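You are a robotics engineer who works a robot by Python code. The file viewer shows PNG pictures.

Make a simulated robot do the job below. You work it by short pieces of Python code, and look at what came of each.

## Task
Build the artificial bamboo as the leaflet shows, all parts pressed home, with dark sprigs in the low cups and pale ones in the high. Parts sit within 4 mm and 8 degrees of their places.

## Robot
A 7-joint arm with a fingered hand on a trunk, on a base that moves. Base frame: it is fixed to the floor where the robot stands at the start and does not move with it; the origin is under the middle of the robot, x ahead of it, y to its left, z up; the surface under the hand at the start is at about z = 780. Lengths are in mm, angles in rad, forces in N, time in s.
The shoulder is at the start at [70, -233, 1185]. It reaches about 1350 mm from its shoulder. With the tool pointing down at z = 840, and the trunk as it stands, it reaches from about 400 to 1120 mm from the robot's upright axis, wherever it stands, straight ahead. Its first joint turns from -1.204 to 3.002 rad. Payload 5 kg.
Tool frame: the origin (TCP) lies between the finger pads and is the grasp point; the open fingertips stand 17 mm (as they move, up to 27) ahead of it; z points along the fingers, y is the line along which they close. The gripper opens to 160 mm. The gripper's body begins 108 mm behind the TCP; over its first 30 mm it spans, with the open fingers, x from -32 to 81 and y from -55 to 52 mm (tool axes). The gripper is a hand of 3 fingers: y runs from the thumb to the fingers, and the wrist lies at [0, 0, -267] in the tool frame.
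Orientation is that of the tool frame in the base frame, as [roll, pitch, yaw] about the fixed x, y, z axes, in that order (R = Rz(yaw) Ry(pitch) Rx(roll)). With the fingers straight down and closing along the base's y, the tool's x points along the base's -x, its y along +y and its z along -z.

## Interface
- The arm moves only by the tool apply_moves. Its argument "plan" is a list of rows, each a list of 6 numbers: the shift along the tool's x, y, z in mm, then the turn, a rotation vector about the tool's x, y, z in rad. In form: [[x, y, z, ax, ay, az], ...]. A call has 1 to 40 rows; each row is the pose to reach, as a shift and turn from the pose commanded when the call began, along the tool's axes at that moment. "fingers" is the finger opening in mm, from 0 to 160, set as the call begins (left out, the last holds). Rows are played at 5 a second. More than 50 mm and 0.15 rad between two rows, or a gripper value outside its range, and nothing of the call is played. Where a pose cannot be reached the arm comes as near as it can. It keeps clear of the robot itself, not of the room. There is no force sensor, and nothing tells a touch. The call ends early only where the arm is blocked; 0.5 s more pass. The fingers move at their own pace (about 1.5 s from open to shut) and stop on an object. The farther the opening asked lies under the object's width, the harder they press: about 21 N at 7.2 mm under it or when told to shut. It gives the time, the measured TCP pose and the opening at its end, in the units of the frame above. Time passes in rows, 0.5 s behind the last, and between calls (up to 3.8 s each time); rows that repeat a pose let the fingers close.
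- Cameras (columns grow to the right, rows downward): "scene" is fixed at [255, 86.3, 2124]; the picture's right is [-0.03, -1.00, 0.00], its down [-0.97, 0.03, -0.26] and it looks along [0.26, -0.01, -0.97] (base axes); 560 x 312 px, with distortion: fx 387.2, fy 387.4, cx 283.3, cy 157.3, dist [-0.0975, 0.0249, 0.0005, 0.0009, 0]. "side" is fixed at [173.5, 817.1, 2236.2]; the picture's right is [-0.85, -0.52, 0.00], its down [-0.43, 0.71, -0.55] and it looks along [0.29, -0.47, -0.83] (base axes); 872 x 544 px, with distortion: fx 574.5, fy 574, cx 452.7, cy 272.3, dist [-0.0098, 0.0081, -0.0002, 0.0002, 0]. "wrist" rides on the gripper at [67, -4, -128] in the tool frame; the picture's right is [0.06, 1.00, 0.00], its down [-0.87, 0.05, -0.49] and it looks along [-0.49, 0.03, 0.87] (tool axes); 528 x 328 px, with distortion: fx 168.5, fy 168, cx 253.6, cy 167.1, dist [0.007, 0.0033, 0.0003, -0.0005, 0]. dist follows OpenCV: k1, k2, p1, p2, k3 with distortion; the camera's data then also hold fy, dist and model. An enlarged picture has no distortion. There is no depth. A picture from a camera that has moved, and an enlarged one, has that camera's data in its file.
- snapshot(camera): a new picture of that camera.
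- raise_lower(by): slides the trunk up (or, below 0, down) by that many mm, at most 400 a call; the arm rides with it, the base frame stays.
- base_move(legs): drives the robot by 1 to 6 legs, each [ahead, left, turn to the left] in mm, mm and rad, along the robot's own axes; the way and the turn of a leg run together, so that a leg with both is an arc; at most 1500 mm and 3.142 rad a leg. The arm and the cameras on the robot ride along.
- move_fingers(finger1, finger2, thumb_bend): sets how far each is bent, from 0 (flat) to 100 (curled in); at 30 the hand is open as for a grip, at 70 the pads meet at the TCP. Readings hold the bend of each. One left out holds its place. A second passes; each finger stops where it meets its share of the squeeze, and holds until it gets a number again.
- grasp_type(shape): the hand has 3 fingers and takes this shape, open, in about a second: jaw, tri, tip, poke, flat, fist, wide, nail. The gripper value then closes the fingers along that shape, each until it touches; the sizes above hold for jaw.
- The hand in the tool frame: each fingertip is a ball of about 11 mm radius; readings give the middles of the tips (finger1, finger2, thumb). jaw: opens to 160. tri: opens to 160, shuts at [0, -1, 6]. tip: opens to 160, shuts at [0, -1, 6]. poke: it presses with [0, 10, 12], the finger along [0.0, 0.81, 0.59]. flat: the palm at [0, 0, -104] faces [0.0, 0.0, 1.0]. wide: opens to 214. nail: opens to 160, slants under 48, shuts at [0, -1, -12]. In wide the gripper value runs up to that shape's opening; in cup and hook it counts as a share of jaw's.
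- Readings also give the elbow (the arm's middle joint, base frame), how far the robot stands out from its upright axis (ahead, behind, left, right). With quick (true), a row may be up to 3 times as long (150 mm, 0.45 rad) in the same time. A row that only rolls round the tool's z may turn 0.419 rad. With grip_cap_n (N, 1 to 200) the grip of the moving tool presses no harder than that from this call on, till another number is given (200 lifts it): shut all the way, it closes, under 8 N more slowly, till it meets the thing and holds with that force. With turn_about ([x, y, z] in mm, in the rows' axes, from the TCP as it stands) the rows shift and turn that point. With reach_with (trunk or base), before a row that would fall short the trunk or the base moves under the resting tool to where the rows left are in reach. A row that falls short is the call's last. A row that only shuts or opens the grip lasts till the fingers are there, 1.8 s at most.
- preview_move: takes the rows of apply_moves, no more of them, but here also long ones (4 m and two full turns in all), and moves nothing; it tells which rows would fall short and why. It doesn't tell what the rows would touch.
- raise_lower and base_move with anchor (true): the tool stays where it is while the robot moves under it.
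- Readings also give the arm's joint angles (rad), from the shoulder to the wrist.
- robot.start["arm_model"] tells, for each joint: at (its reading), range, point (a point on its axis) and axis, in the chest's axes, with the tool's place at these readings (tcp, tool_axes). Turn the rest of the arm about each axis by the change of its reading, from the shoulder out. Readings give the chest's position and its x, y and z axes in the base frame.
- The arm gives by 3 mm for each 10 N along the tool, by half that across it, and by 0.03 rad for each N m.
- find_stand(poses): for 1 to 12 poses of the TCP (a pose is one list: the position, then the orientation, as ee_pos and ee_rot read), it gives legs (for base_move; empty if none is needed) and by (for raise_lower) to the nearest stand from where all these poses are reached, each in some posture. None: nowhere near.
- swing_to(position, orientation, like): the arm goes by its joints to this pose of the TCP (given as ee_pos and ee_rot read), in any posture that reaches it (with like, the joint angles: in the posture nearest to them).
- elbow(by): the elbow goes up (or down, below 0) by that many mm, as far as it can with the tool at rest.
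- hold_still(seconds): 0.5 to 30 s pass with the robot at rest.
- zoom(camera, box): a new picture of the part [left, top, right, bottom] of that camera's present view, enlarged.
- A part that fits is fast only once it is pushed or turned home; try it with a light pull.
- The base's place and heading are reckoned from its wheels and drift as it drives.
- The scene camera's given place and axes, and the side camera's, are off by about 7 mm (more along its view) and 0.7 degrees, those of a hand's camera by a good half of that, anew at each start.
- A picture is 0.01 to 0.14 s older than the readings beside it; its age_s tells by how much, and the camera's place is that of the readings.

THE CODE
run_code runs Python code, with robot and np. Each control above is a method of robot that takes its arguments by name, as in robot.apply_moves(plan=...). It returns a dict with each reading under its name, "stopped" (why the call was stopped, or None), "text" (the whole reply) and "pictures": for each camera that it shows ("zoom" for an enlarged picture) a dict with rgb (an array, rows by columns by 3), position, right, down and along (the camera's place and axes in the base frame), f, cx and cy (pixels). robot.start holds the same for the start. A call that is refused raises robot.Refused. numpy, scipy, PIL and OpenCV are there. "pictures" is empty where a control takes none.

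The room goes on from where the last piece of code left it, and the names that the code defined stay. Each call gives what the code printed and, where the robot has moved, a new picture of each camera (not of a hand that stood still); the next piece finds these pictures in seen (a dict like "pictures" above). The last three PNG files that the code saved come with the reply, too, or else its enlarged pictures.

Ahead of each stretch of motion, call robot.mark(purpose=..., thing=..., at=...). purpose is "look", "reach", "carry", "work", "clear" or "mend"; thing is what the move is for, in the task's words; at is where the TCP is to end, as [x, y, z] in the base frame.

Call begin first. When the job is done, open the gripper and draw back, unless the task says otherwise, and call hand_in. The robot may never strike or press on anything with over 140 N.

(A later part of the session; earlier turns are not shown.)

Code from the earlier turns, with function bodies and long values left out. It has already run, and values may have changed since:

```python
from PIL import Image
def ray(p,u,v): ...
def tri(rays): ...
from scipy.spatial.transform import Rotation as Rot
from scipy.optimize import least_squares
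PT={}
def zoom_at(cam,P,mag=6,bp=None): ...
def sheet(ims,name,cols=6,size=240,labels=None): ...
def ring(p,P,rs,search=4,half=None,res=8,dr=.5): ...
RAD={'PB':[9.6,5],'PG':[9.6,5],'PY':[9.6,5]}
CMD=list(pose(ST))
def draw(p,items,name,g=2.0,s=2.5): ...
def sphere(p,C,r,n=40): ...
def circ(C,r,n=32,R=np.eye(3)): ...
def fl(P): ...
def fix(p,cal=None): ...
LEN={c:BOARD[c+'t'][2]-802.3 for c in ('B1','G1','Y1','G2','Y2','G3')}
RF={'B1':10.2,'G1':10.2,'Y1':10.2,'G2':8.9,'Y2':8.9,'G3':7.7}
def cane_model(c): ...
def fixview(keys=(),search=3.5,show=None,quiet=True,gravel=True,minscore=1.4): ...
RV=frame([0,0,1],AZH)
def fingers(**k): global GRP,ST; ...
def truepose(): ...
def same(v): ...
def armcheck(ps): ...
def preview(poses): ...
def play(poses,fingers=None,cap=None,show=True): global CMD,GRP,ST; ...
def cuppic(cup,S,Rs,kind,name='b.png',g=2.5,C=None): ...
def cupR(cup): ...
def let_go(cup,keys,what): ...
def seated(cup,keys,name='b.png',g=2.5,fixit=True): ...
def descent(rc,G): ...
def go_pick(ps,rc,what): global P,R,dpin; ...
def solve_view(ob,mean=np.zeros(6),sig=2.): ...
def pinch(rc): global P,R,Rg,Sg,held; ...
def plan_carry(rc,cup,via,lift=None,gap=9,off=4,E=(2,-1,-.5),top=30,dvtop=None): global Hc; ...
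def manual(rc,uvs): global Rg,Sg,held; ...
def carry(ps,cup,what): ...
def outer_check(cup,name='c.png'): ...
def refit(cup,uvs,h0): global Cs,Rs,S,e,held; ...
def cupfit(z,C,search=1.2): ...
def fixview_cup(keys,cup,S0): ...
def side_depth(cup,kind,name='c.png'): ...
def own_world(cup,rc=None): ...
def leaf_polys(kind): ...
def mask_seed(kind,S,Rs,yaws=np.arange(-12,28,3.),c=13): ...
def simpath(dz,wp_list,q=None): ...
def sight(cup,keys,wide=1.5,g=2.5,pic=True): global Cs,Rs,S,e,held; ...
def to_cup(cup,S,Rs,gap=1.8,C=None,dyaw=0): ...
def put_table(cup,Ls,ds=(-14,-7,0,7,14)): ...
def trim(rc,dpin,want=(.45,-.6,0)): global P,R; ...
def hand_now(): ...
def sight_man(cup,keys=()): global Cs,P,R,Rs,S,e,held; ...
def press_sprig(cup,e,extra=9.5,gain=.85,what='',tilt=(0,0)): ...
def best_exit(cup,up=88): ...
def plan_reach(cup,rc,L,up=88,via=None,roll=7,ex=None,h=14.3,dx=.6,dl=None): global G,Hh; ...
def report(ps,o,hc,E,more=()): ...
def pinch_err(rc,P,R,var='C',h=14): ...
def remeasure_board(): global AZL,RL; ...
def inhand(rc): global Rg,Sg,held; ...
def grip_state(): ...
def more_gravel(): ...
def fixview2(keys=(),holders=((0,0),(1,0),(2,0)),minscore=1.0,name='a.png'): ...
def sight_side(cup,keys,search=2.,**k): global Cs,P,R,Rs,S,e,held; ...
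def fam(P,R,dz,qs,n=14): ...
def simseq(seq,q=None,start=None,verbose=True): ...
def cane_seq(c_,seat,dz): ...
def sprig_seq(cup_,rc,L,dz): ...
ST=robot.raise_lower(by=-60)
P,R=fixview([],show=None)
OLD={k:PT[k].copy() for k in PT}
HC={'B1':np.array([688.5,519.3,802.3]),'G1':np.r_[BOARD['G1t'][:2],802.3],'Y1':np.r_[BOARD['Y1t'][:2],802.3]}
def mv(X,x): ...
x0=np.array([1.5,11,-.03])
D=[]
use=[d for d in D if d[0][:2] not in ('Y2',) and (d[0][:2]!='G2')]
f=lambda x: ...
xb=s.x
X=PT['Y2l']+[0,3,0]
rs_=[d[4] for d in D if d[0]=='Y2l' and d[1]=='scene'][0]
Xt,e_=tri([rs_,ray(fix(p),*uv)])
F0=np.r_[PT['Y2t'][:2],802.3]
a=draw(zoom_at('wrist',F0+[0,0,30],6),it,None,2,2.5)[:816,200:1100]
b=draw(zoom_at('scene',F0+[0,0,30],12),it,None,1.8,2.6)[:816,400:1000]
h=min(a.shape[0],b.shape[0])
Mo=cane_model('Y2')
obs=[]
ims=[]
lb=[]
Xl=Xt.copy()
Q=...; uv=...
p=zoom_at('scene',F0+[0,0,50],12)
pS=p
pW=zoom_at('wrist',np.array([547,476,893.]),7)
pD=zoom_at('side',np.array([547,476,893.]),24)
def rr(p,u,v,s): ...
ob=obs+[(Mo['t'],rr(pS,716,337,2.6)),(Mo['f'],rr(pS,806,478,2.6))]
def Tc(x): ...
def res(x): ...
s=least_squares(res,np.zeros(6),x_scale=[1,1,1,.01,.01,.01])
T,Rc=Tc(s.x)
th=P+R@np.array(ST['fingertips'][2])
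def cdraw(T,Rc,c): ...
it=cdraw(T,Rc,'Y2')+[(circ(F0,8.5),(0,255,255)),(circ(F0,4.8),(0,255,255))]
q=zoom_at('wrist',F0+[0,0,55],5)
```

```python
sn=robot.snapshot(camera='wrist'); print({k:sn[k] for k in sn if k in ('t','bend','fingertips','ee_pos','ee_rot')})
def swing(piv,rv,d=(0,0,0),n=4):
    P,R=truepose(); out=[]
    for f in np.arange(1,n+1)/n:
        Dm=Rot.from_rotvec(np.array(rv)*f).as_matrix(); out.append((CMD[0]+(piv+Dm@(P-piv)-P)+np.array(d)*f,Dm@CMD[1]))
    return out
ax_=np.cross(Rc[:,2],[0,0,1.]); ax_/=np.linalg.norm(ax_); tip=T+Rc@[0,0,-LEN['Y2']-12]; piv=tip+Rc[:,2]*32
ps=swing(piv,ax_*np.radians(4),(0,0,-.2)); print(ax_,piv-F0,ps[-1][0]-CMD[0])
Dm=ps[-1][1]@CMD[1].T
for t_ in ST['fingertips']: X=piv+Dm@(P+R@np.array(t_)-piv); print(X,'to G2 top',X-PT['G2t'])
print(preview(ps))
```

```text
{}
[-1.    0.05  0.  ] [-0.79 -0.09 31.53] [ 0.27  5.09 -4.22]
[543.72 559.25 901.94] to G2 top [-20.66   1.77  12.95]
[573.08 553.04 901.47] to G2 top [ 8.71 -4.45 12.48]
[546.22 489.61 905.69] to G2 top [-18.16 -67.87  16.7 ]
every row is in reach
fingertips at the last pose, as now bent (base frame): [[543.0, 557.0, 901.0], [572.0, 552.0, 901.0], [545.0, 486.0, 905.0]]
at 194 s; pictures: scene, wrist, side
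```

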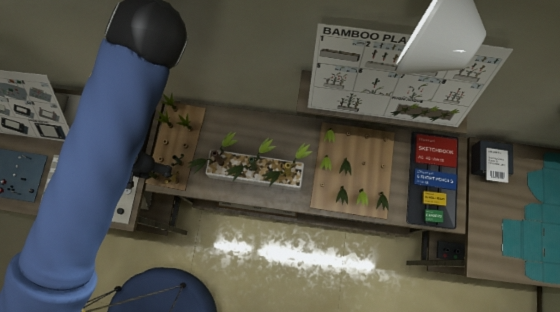

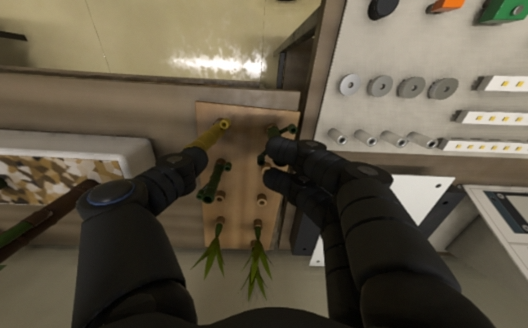

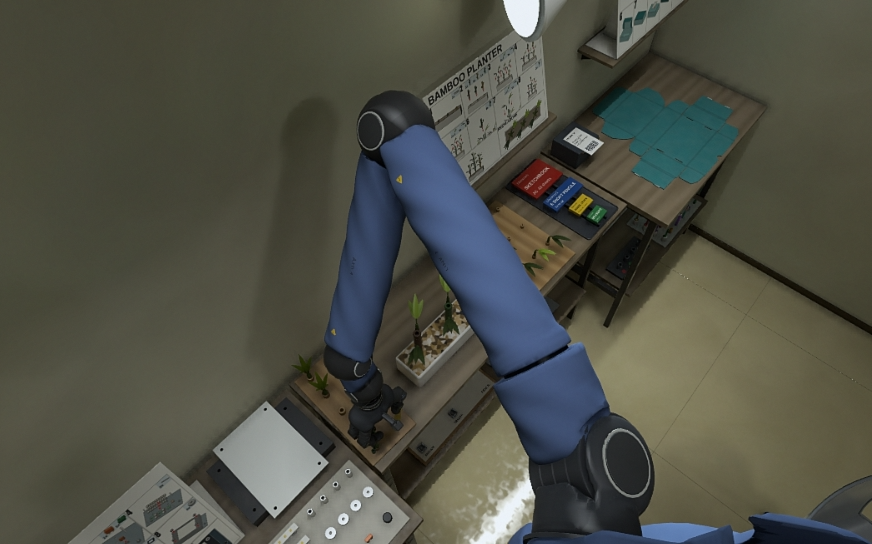

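```python
T1,Rc1,P1,R1_=T.copy(),Rc.copy(),P.copy(),R.copy()
ps=swing(piv,ax_*np.radians(3),(0,0,-.15),3)
robot.mark(purpose='mend',thing='medium yellow cane',at=fl(ps[-1][0])); play(ps); print(ST['bend'],ST['fingertips'])
P,R=fixview(['B1hold','G1hold','G3t','G3l','G2l'],quiet=False)
def y2fit(T,Rc,c='Y2',name='a.png',search=3):
    Mo=cane_model(c); ob=[]; ims=[]; lb=[]
    for cam in ('wrist','scene','side'):
        for k in 'hl':
            X=T+Rc@Mo[k]; p=zoom_at(cam,X,6); Q,uv,v=ring(p,X,RAD[c+k],search); ims.append(v); lb.append(f'{cam[:2]}{k} {ring.last[1]}')
            if ring.last[1]>1.5: ob.append((Mo[k],ray(fix(p),*uv),.2)); print(cam,k,Q-X)
        X=T+Rc@Mo['f']; p=zoom_at(cam,X,6); sp={'wrist':(-10,80),'scene':(-50,60),'side':(-60,60)}[cam]
    def Tc(x): return T+x[:3],Rot.from_rotvec(x[3:]).as_matrix()@Rc
    def res(x):
        T_,R_c=Tc(x); return np.concatenate([np.cross(T_+R_c@m-o,d)/s for m,(o,d),s in ob]+[x/[1.5,1.5,1.5,.08,.08,.1]])
    s=least_squares(res,np.zeros(6),x_scale=[1,1,1,.01,.01,.01]); T,Rc=Tc(s.x); sheet(ims,'c.png',6,200,lb)
    print('top',T,'tilt',np.degrees(Rc[:2,2]),'yaw',round(np.degrees(np.arctan2(Rc[1,0],Rc[0,0])),1),'foot',T+Rc@[0,0,-LEN[c]]-F0,'peg tip',T+Rc@[0,0,-LEN[c]-12]-F0)
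    it=cdraw(T,Rc,c)+[(circ(F0,8.5),(0,255,255)),(circ(F0,4.8),(0,255,255))]
    draw(zoom_at('scene',F0+[0,0,50],12),it,'a.png',2.2,2.6); draw(zoom_at('wrist',F0+[0,0,55],5),it,'b.png',2.2,2.6)
    return T,Rc
Dm=R@R1_.T; T,Rc=P+Dm@(T1-P1),Dm@Rc1; print('if it rides with the hand: top',T,np.degrees(Rc[:2,2]),'peg',T+Rc@[0,0,-LEN['Y2']-12]-F0)
T,Rc=y2fit(T,Rc)
```

```text
t 195.5 rows 3 tcp [554.5 540.7 904.5] err [-1.39  2.01 -0.77] rot err(mrad) [ 4. -5.  0.] gap 57.8 q [-1.03  2.37  0.21  2.3  -0.63 -0.25  1.69] elb [ 599.  325. 1623.]
[70.0, 70.0, 47.0] [[14.9, 14.3, 1.8], [-15.1, 13.6, 2.5], [0.3, -57.8, 1.3]]
B1hold [1.35 1.1  0.  ] (array([8.9, 4.9]), np.float64(1.97))
G1hold [0.6  0.75 0.  ] (array([8.7, 4.6]), np.float64(1.7))
G3t [0.5  0.45 0.  ] (array([6.4, 4.6]), np.float64(1.49))
G3l [0.1 0.7 0. ] (array([4.4, 2.8]), np.float64(1.9))
G2l [0.4  2.15 0.  ] (array([4.4, 3.1]), np.float64(1.9))
view dev [-0.72  0.12  0.36] [ 3.3 -1.2 -1.8] cost 25.8 gravel 6 rings 5 true [555.29 540.81 906.04] true-cmd [-0.6   2.12  0.78] [-7.  1. -0.]
if it rides with the hand: top [546.33 476.21 892.62] [-0.5 -5.8] peg [-0.75  2.34  0.02]
wrist l [0. 1. 0.]
scene h [-0.1   2.25  0.  ]
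scene l [0.   1.95 0.  ]
top [545.31 477.76 894.36] tilt [-1.42 -5.76] yaw -55.7 foot [-0.61  2.62 13.72] peg tip [-0.31  3.83  1.78]
at 196 s; pictures: scene, wrist, side, c.png, a.png, b.png
```

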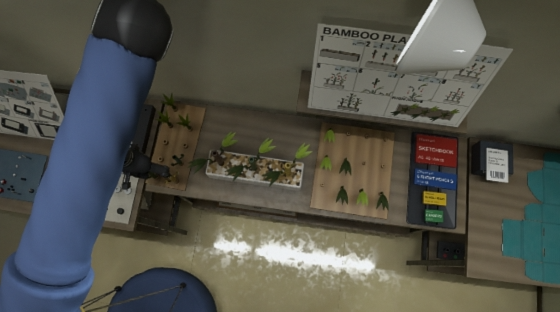

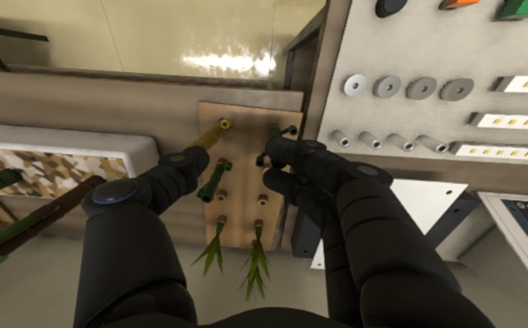

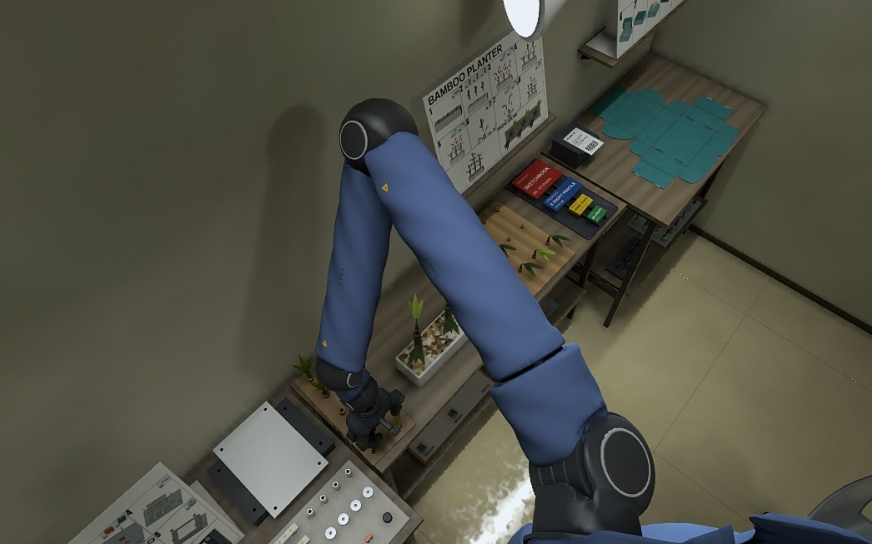

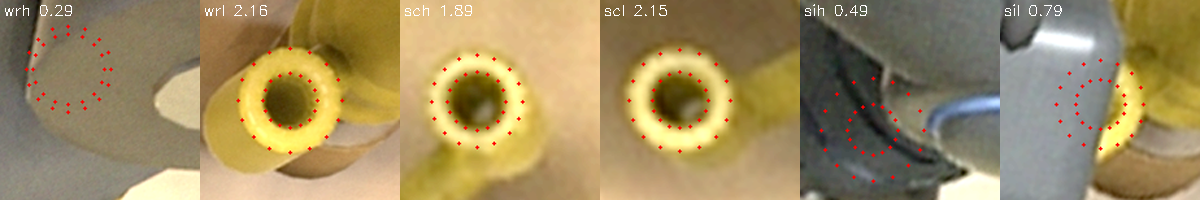

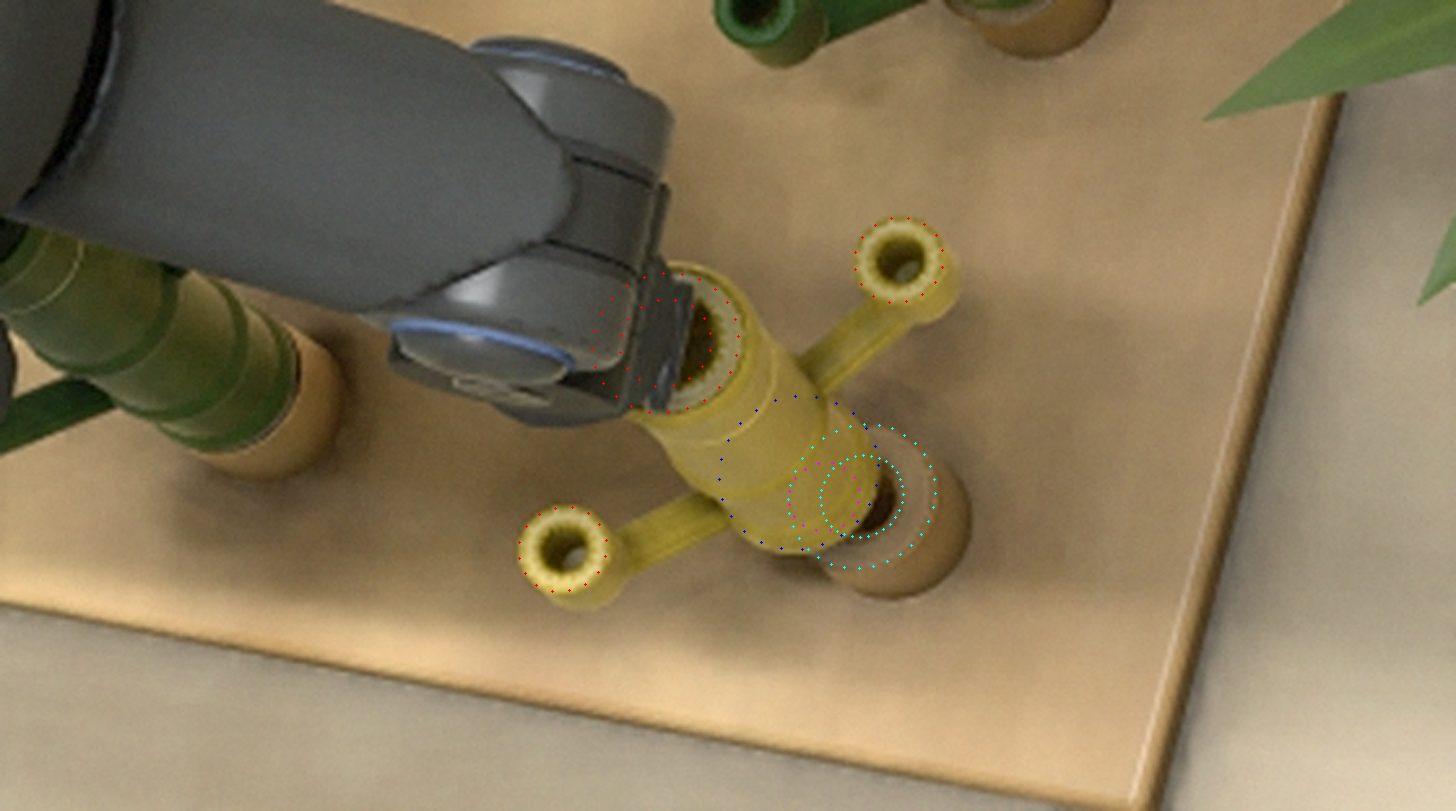

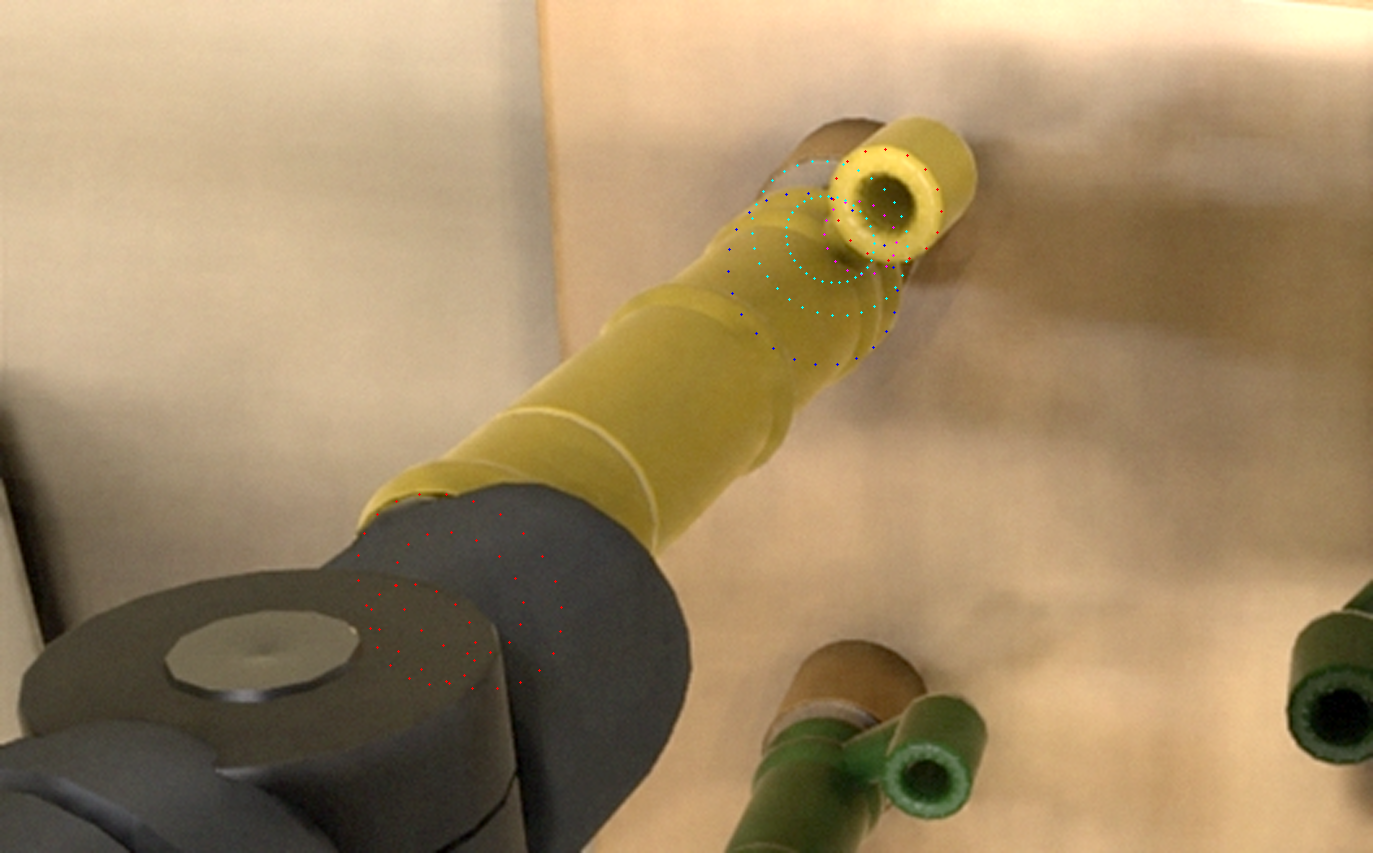

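```python
fingers(finger1=83,finger2=83)
P,R=fixview([]); T,Rc=y2fit(T,Rc,search=2)
print('thumb',P+R@np.array(ST['fingertips'][2])-T,[P+R@np.array(t_)-PT['G2t'] for t_ in ST['fingertips'][:2]])
```

```text
bend [83.0, 83.0, 39.0] tips [[15.1, -14.1, -14.5], [-15.3, -13.8, -15.3], [0.2, -49.3, 2.7]] gap 27.7
view dev [ 0.47 -0.05 -0.59] [0.7 1.4 0.3] cost 15.0 gravel 6 rings 0 true [555.01 541.44 904.88] true-cmd [-0.88  2.74 -0.39] [-1.  4.  0.]
top [545.31 477.76 894.36] tilt [-1.42 -5.76] yaw -55.7 foot [-0.61  2.62 13.72] peg tip [-0.31  3.83  1.78]
thumb [ 0.49 15.17 10.35] [array([-26.7 , -26.4 ,  31.04]), array([  3.25, -31.61,  31.93])]
at 197 s; pictures: scene, wrist, side, c.png, a.png, b.png
```

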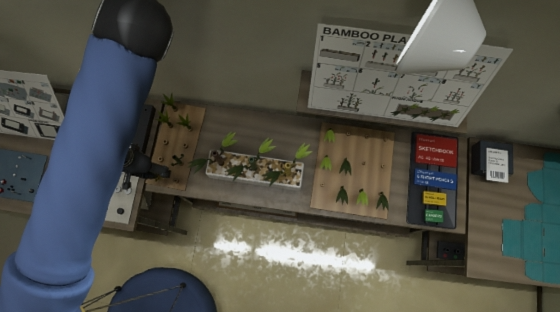

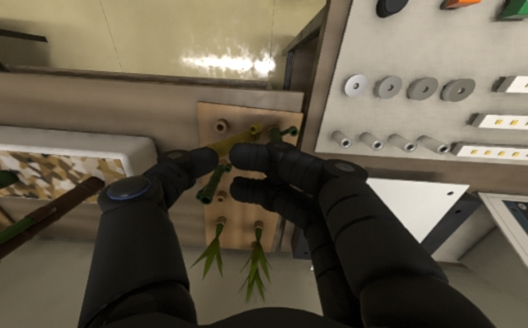

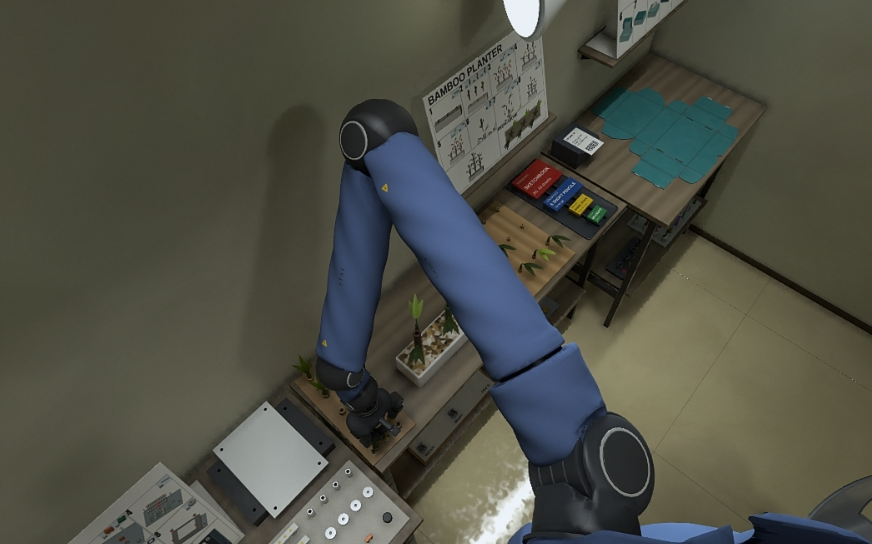

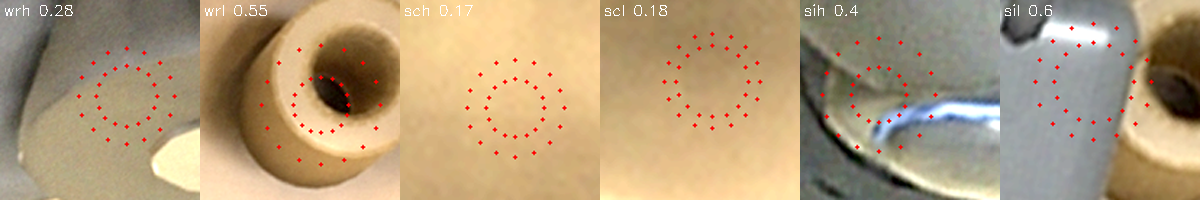

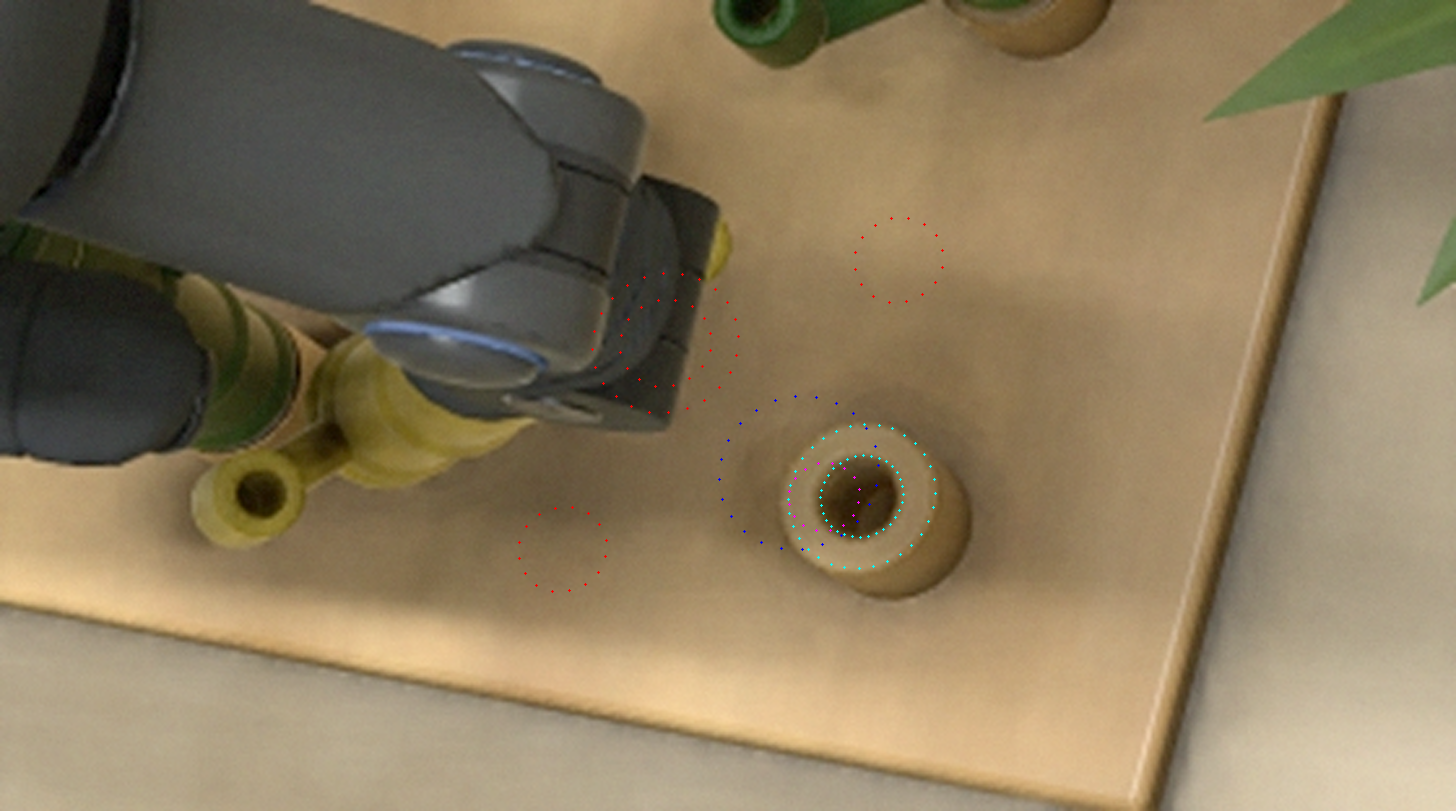

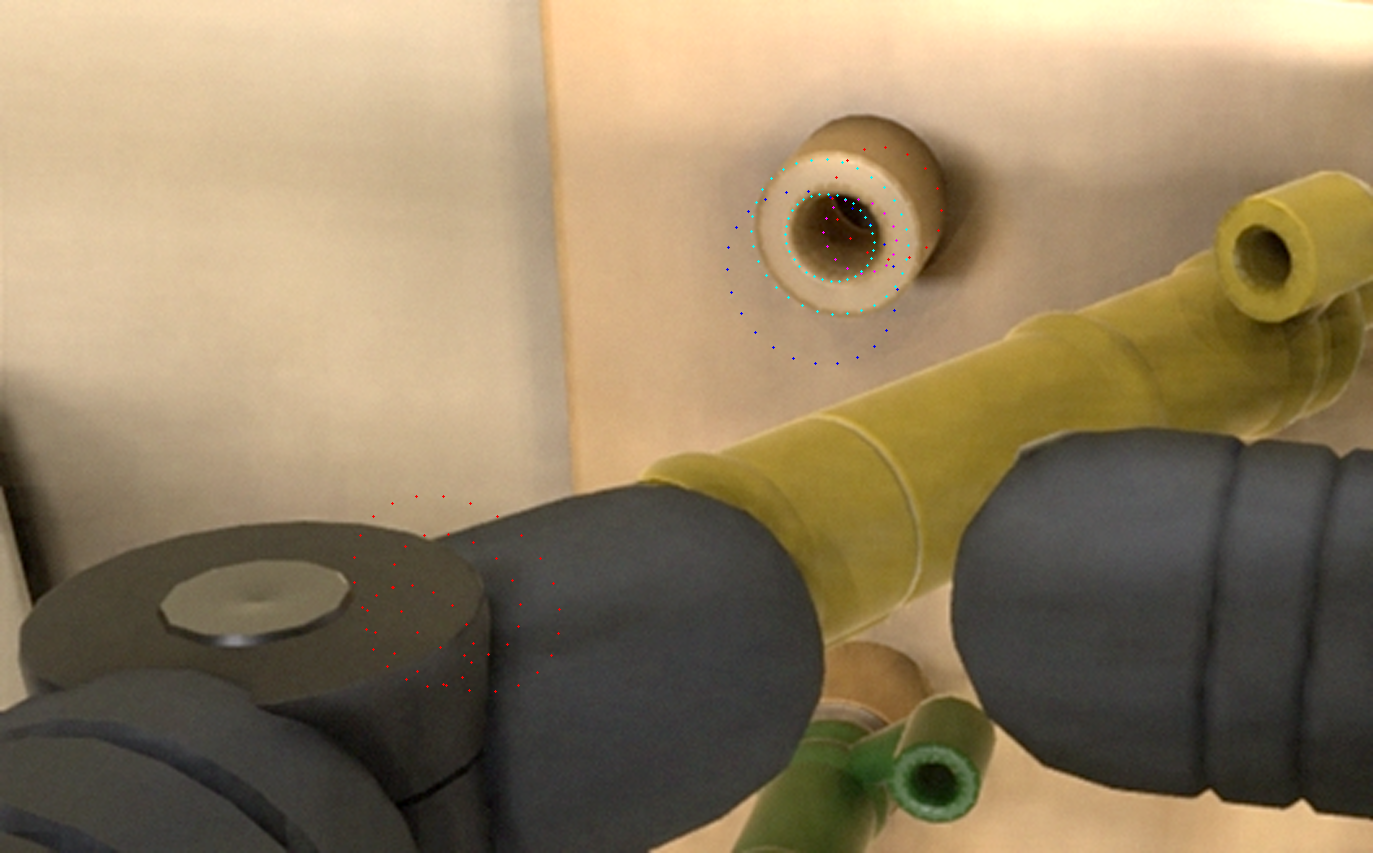

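```python
pS=zoom_at('scene',F0+[5,35,45],9); draw(pS,[],'a.png',2.4,2.6)
pW=zoom_at('wrist',F0+[0,35,45],3.6); draw(pW,[],'b.png',2.6,2.6)
pD=zoom_at('side',F0+[0,35,45],12); draw(pD,[],'c.png',3,1.5); print(ST['text'])
```

```text
t: 197.0
ee_pos: [554.5, 540.8, 904.4]
ee_rot: [-3.091, 0.007, 2.957]
finger_gap: 27.7
shape: fingers
bend: [83.0, 83.0, 39.0]
fingertips: [[15.1, -14.1, -14.5], [-15.3, -13.8, -15.3], [0.2, -49.3, 2.7]]
joint angles: [-1.031, 2.367, 0.208, 2.299, -0.63, -0.244, 1.688]
elbow: [598.8, 327.0, 1622.9]
trunk travel left (down, up): [-834.0, 106.0]
robot x, y, heading: [-35.0, 745.9, 0.368]
stands out: [575.0, 280.0, 280.0, 728.0]
chest position: [-24.4, 742.2, 1443.0]
chest axes: [[0.9327, 0.3607, -0.0036], [-0.3607, 0.9327, 0.0048], [0.0051, -0.0032, 1.0]]
at 197 s; pictures: a.png, b.png, c.png
```

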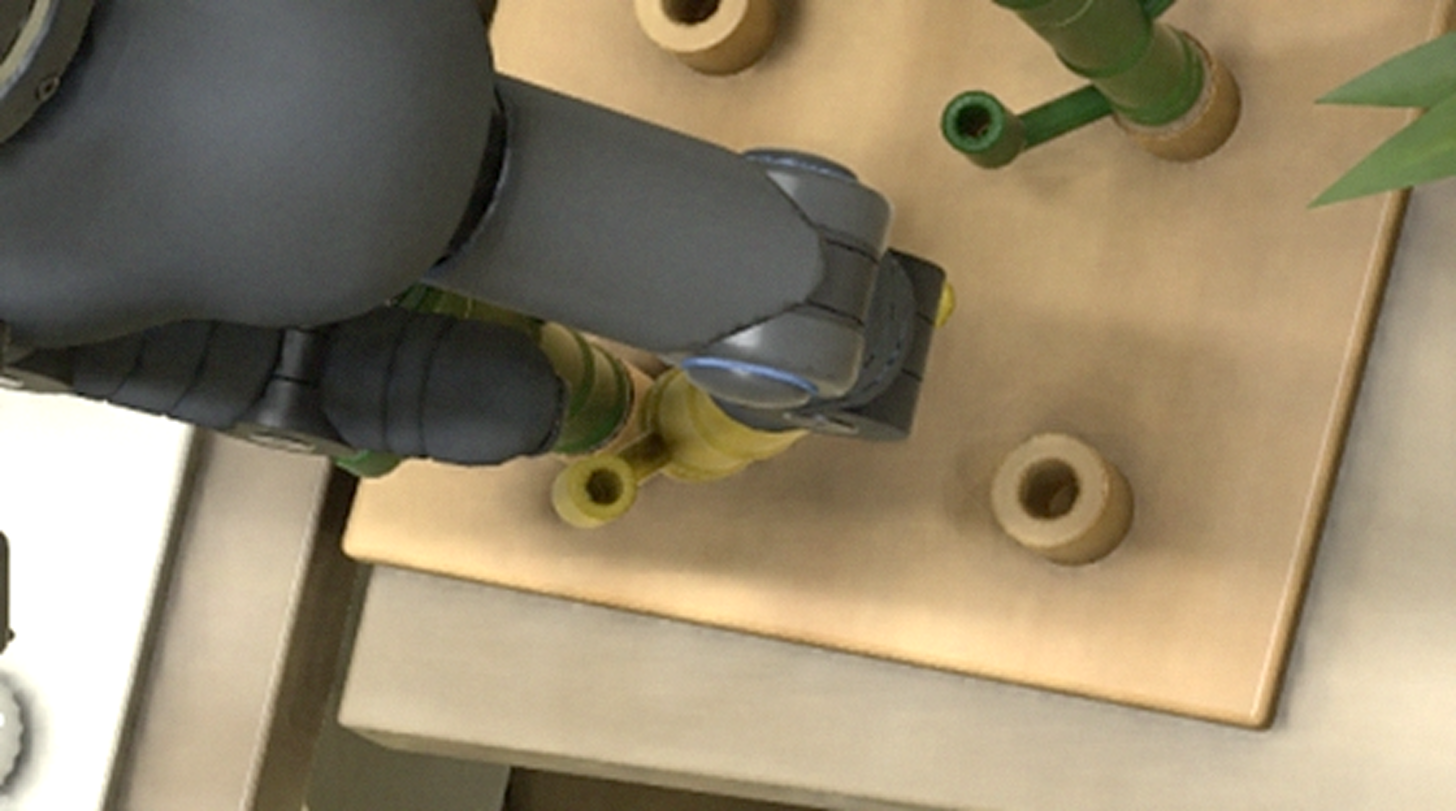

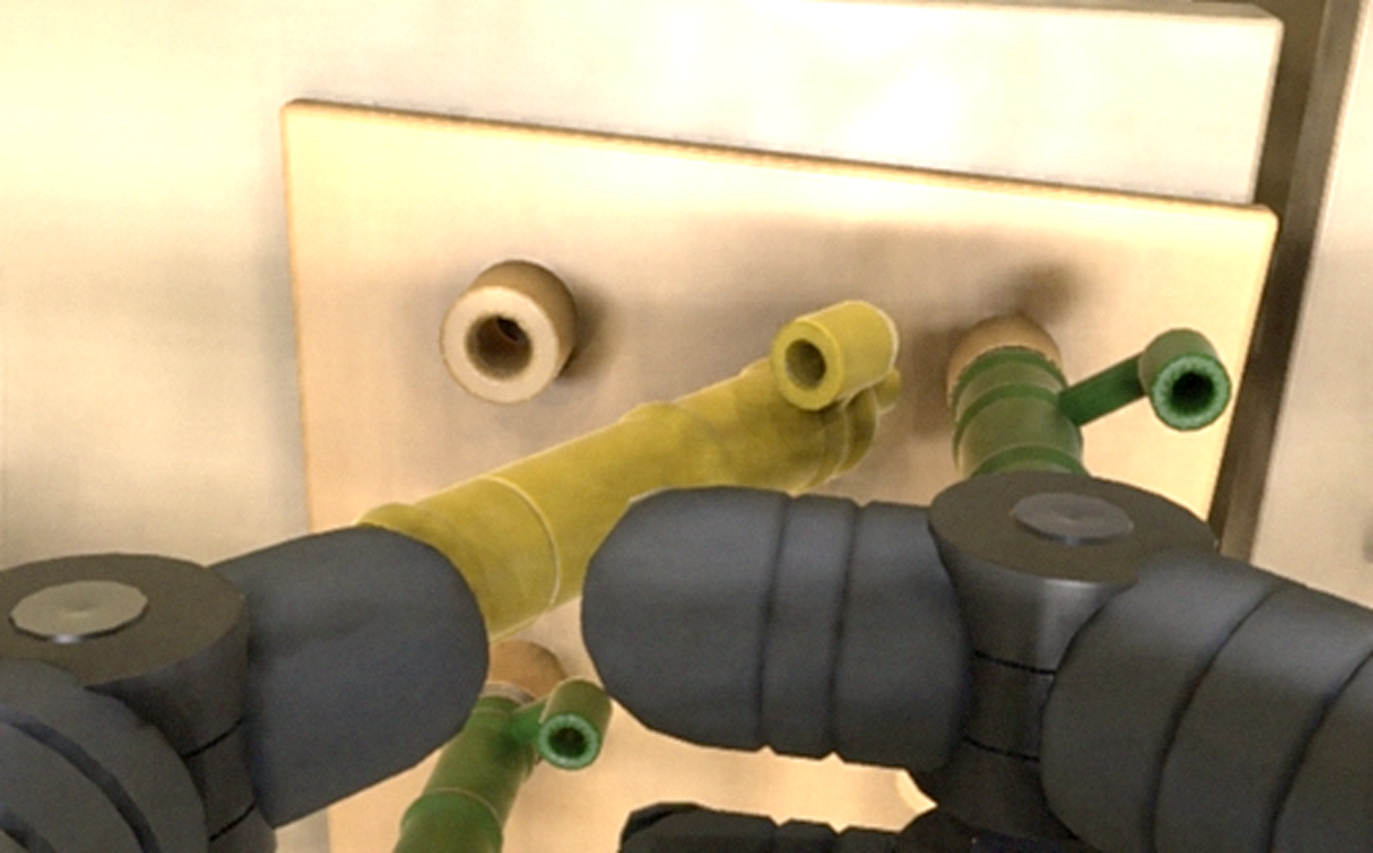

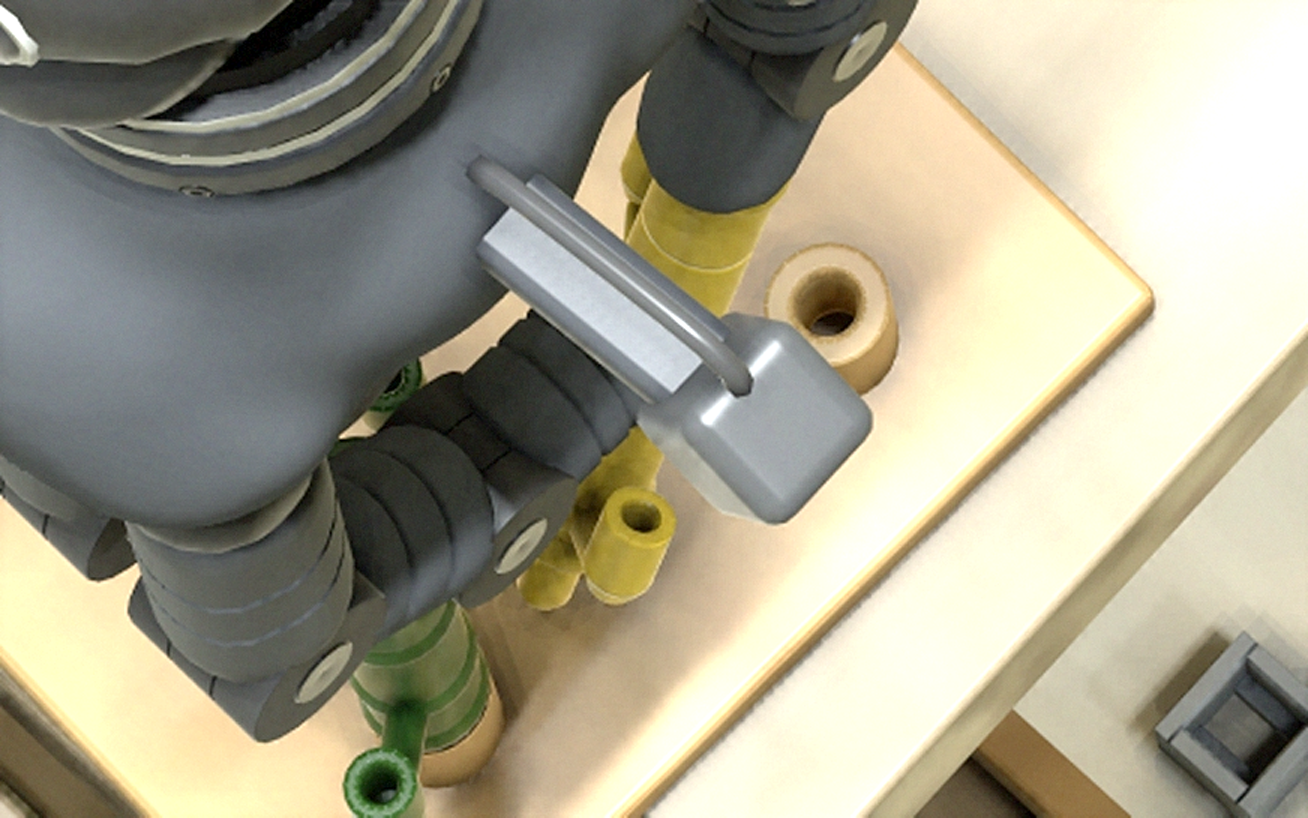

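```python
C0=CMD[0].copy(); play([(C0+[0,0,z],CMD[1]) for z in (3,8,12)])
fingers(finger1=48,finger2=48,thumb_bend=47)
P,R=fixview(['B1hold','G1hold','G3t','G3l','G2l'],quiet=False)
Tg,Rg_=T+[0,0,12],Rc
it=cdraw(Tg,Rg_,'Y2')+[(circ(F0,8.5),(0,255,255)),(circ(F0,4.8),(0,255,255))]
pS=zoom_at('scene',F0+[0,10,55],10); draw(pS,it,'a.png',2.2,2.6); pW=zoom_at('wrist',F0+[0,10,60],4); draw(pW,it,'b.png',2.2,2.6);
```

```text
t 198.0 rows 3 tcp [554.7 538.3 917.3] err [-1.19 -0.39  0.03] rot err(mrad) [-1. -2. -1.] gap 26.7 q [-1.    2.36  0.2   2.31 -0.64 -0.23  1.69] elb [ 594.  321. 1632.]
bend [62.0, 62.0, 50.0] tips [[15.6, 26.8, 4.9], [-14.6, 27.3, 4.6], [0.2, -49.3, 1.6]] gap 62.5
B1hold [1.3 1.3 0. ] (array([8.9, 4.8]), np.float64(1.97))
G1hold [0.8  0.75 0.  ] (array([8.7, 4.8]), np.float64(1.69))
G3t [0.75 0.3  0.  ] (array([6.4, 5.1]), np.float64(1.56))
G3l [0.1  0.85 0.  ] (array([4.4, 2.9]), np.float64(1.95))
G2l [0.3  2.35 0.  ] (array([4.4, 3.2]), np.float64(1.96))
view dev [1.09 0.6  1.77] [ 1.7  0.4 -0.3] cost 28.5 gravel 6 rings 5 true [555.65 540.67 916.03] true-cmd [-0.24  1.98 -1.23] [-3.  4.  0.]
at 199 s; pictures: scene, wrist, side, a.png, b.png
```

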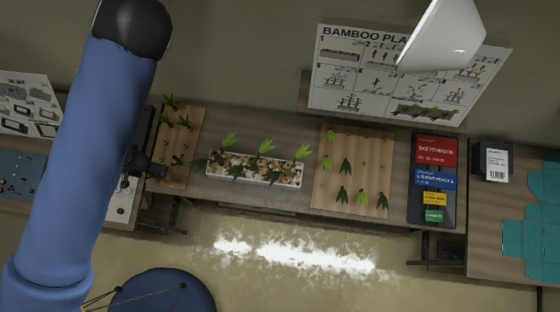

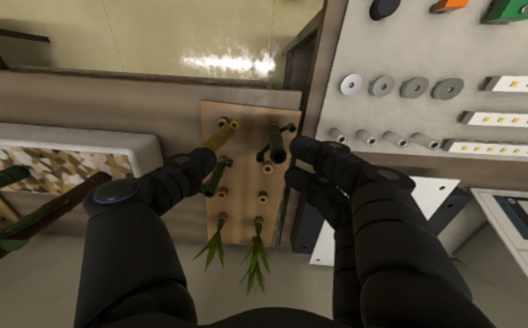

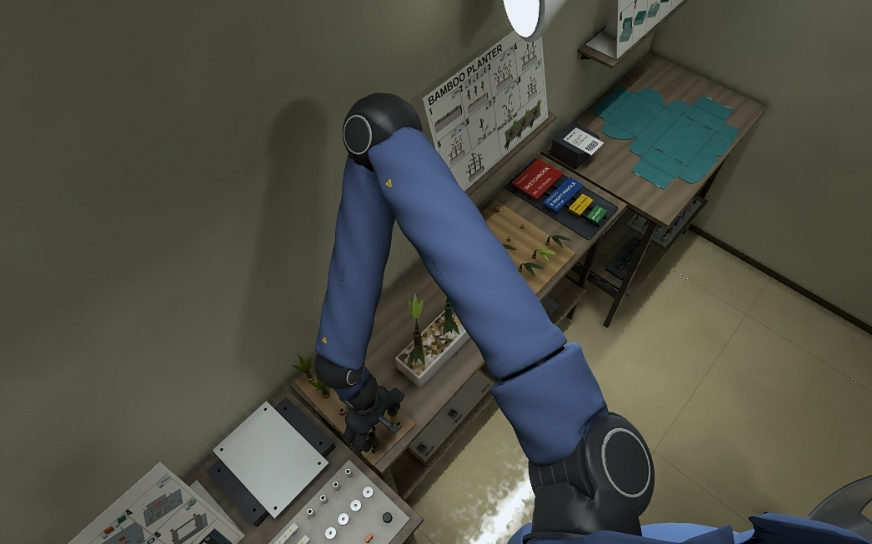

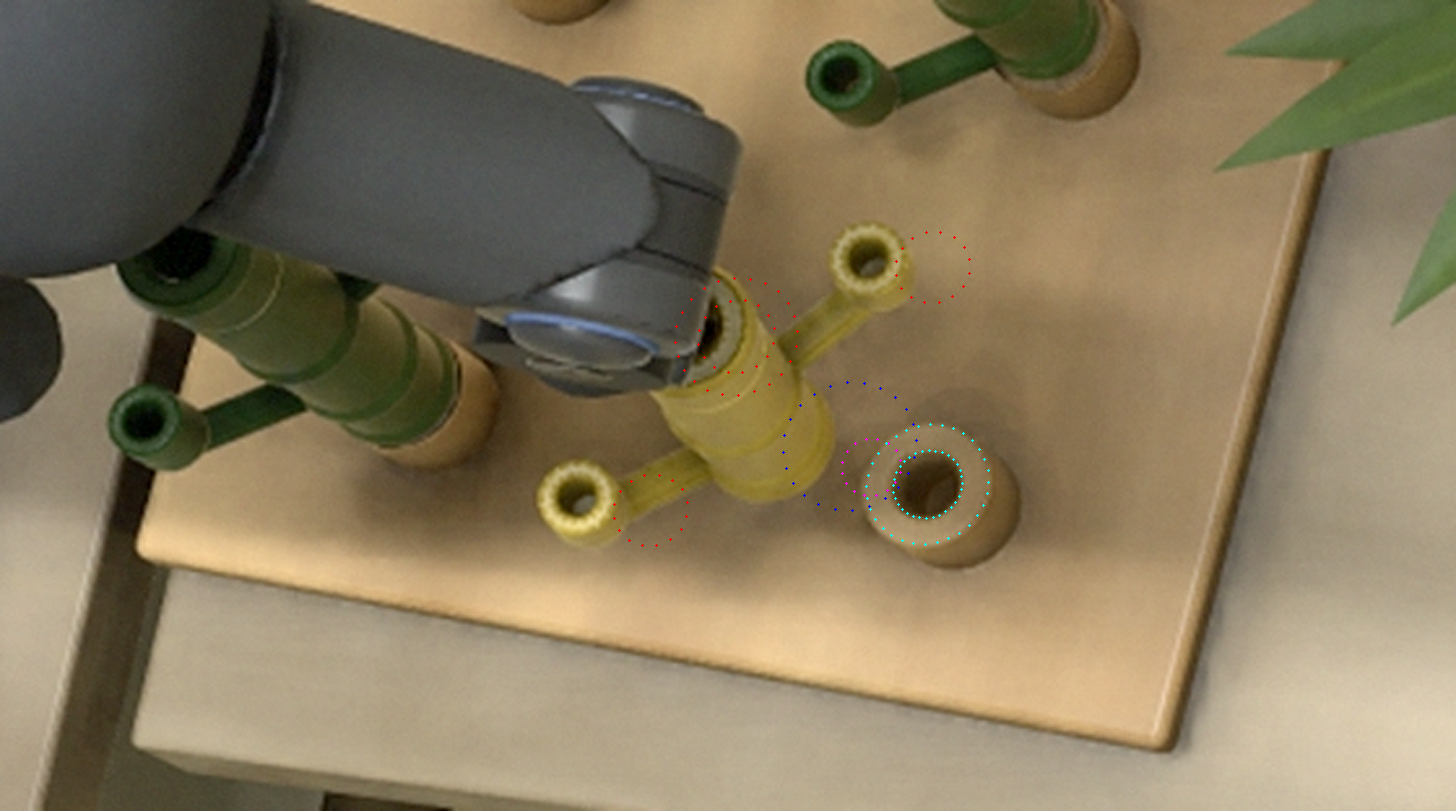

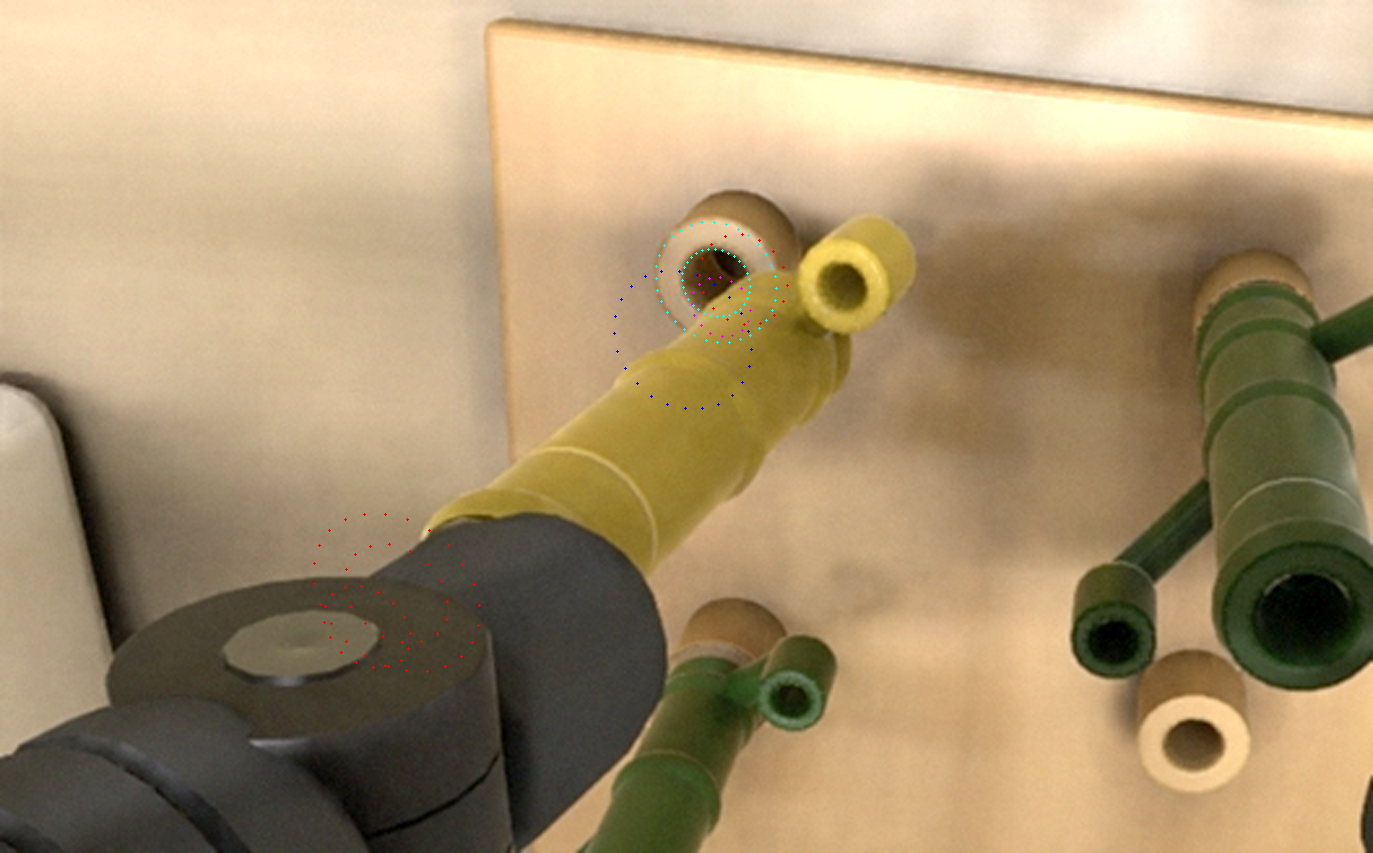

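```python
def rr(p,u,v,s): return ray(fix(p),(u+.5)/s-.5,(v+.5)/s-.5)
Mo=cane_model('Y2')
ob=[(Mo['h'],rr(pS,866,259,2.6)),(Mo['l'],rr(pS,577,496,2.6)),(Mo['l'],rr(pW,845,286,2.6)),(Mo['f'],rr(pS,770,437,2.6)),(Mo['t'],rr(pS,686,326,2.6))]
def cfit(ob,T0,R0):
    def Tc(x): return T0+x[:3],Rot.from_rotvec(x[3:]).as_matrix()@R0
    def res(x):
        T_,R_c=Tc(x); return np.concatenate([np.cross(T_+R_c@m-o,d) for m,(o,d) in ob])
    s=least_squares(res,np.zeros(6),x_scale=[1,1,1,.01,.01,.01]); T_,R_c=Tc(s.x); print(np.abs(s.fun).max().round(2),'top',T_,'tilt',np.degrees(R_c[:2,2]),'peg tip',T_+R_c@[0,0,-LEN['Y2']-12]-F0); return T_,R_c
T,Rc=cfit(ob,Tg,Rg_)
Q,uv,v=ring(zoom_at('scene',F0,6),F0,[8.4,4.7],2); print('holder',Q-F0); Q2,uv,v=ring(zoom_at('side',F0,6),F0,[8.4,4.7],2); print(Q2-F0,ring.last)
ax_=np.cross(Rc[:,2],[0,0,1.]); an=np.arcsin(np.linalg.norm(ax_)); ax_/=np.linalg.norm(ax_); tip=T+Rc@[0,0,-LEN['Y2']-12]
ps=swing(tip,ax_*an*.85,F0+[0,1.5,8]-tip,5); Dm=ps[-1][1]@CMD[1].T; print(np.degrees(an),ps[-1][0]-CMD[0],preview(ps+[(ps[-1][0]-[0,0,22],ps[-1][1])]),armcheck(ps))
```

```text
0.58 top [547.75 485.8  903.16] tilt [-1.4  -8.79] peg tip [ 2.11 16.67 11.2 ]
holder [0.  0.4 0. ]
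[-1.3 -0.3  0. ] (array([7.9, 4.2]), np.float64(1.06))
8.932806142099217 [-0.03 -2.15 -9.56] every row is in reach
fingertips at the last pose, as now bent (base frame): [[547.0, 574.0, 872.0], [576.0, 568.0, 872.0], [546.0, 490.0, 892.0]] ('arm clearance', 143, 4, 'q end', array([-1.07,  2.48,  0.24,  2.27, -0.71, -0.19,  1.8 ]), 'marg', 0.08)
at 199 s; pictures: scene, wrist, side, 2485_zoom.png, 2487_zoom.png
```

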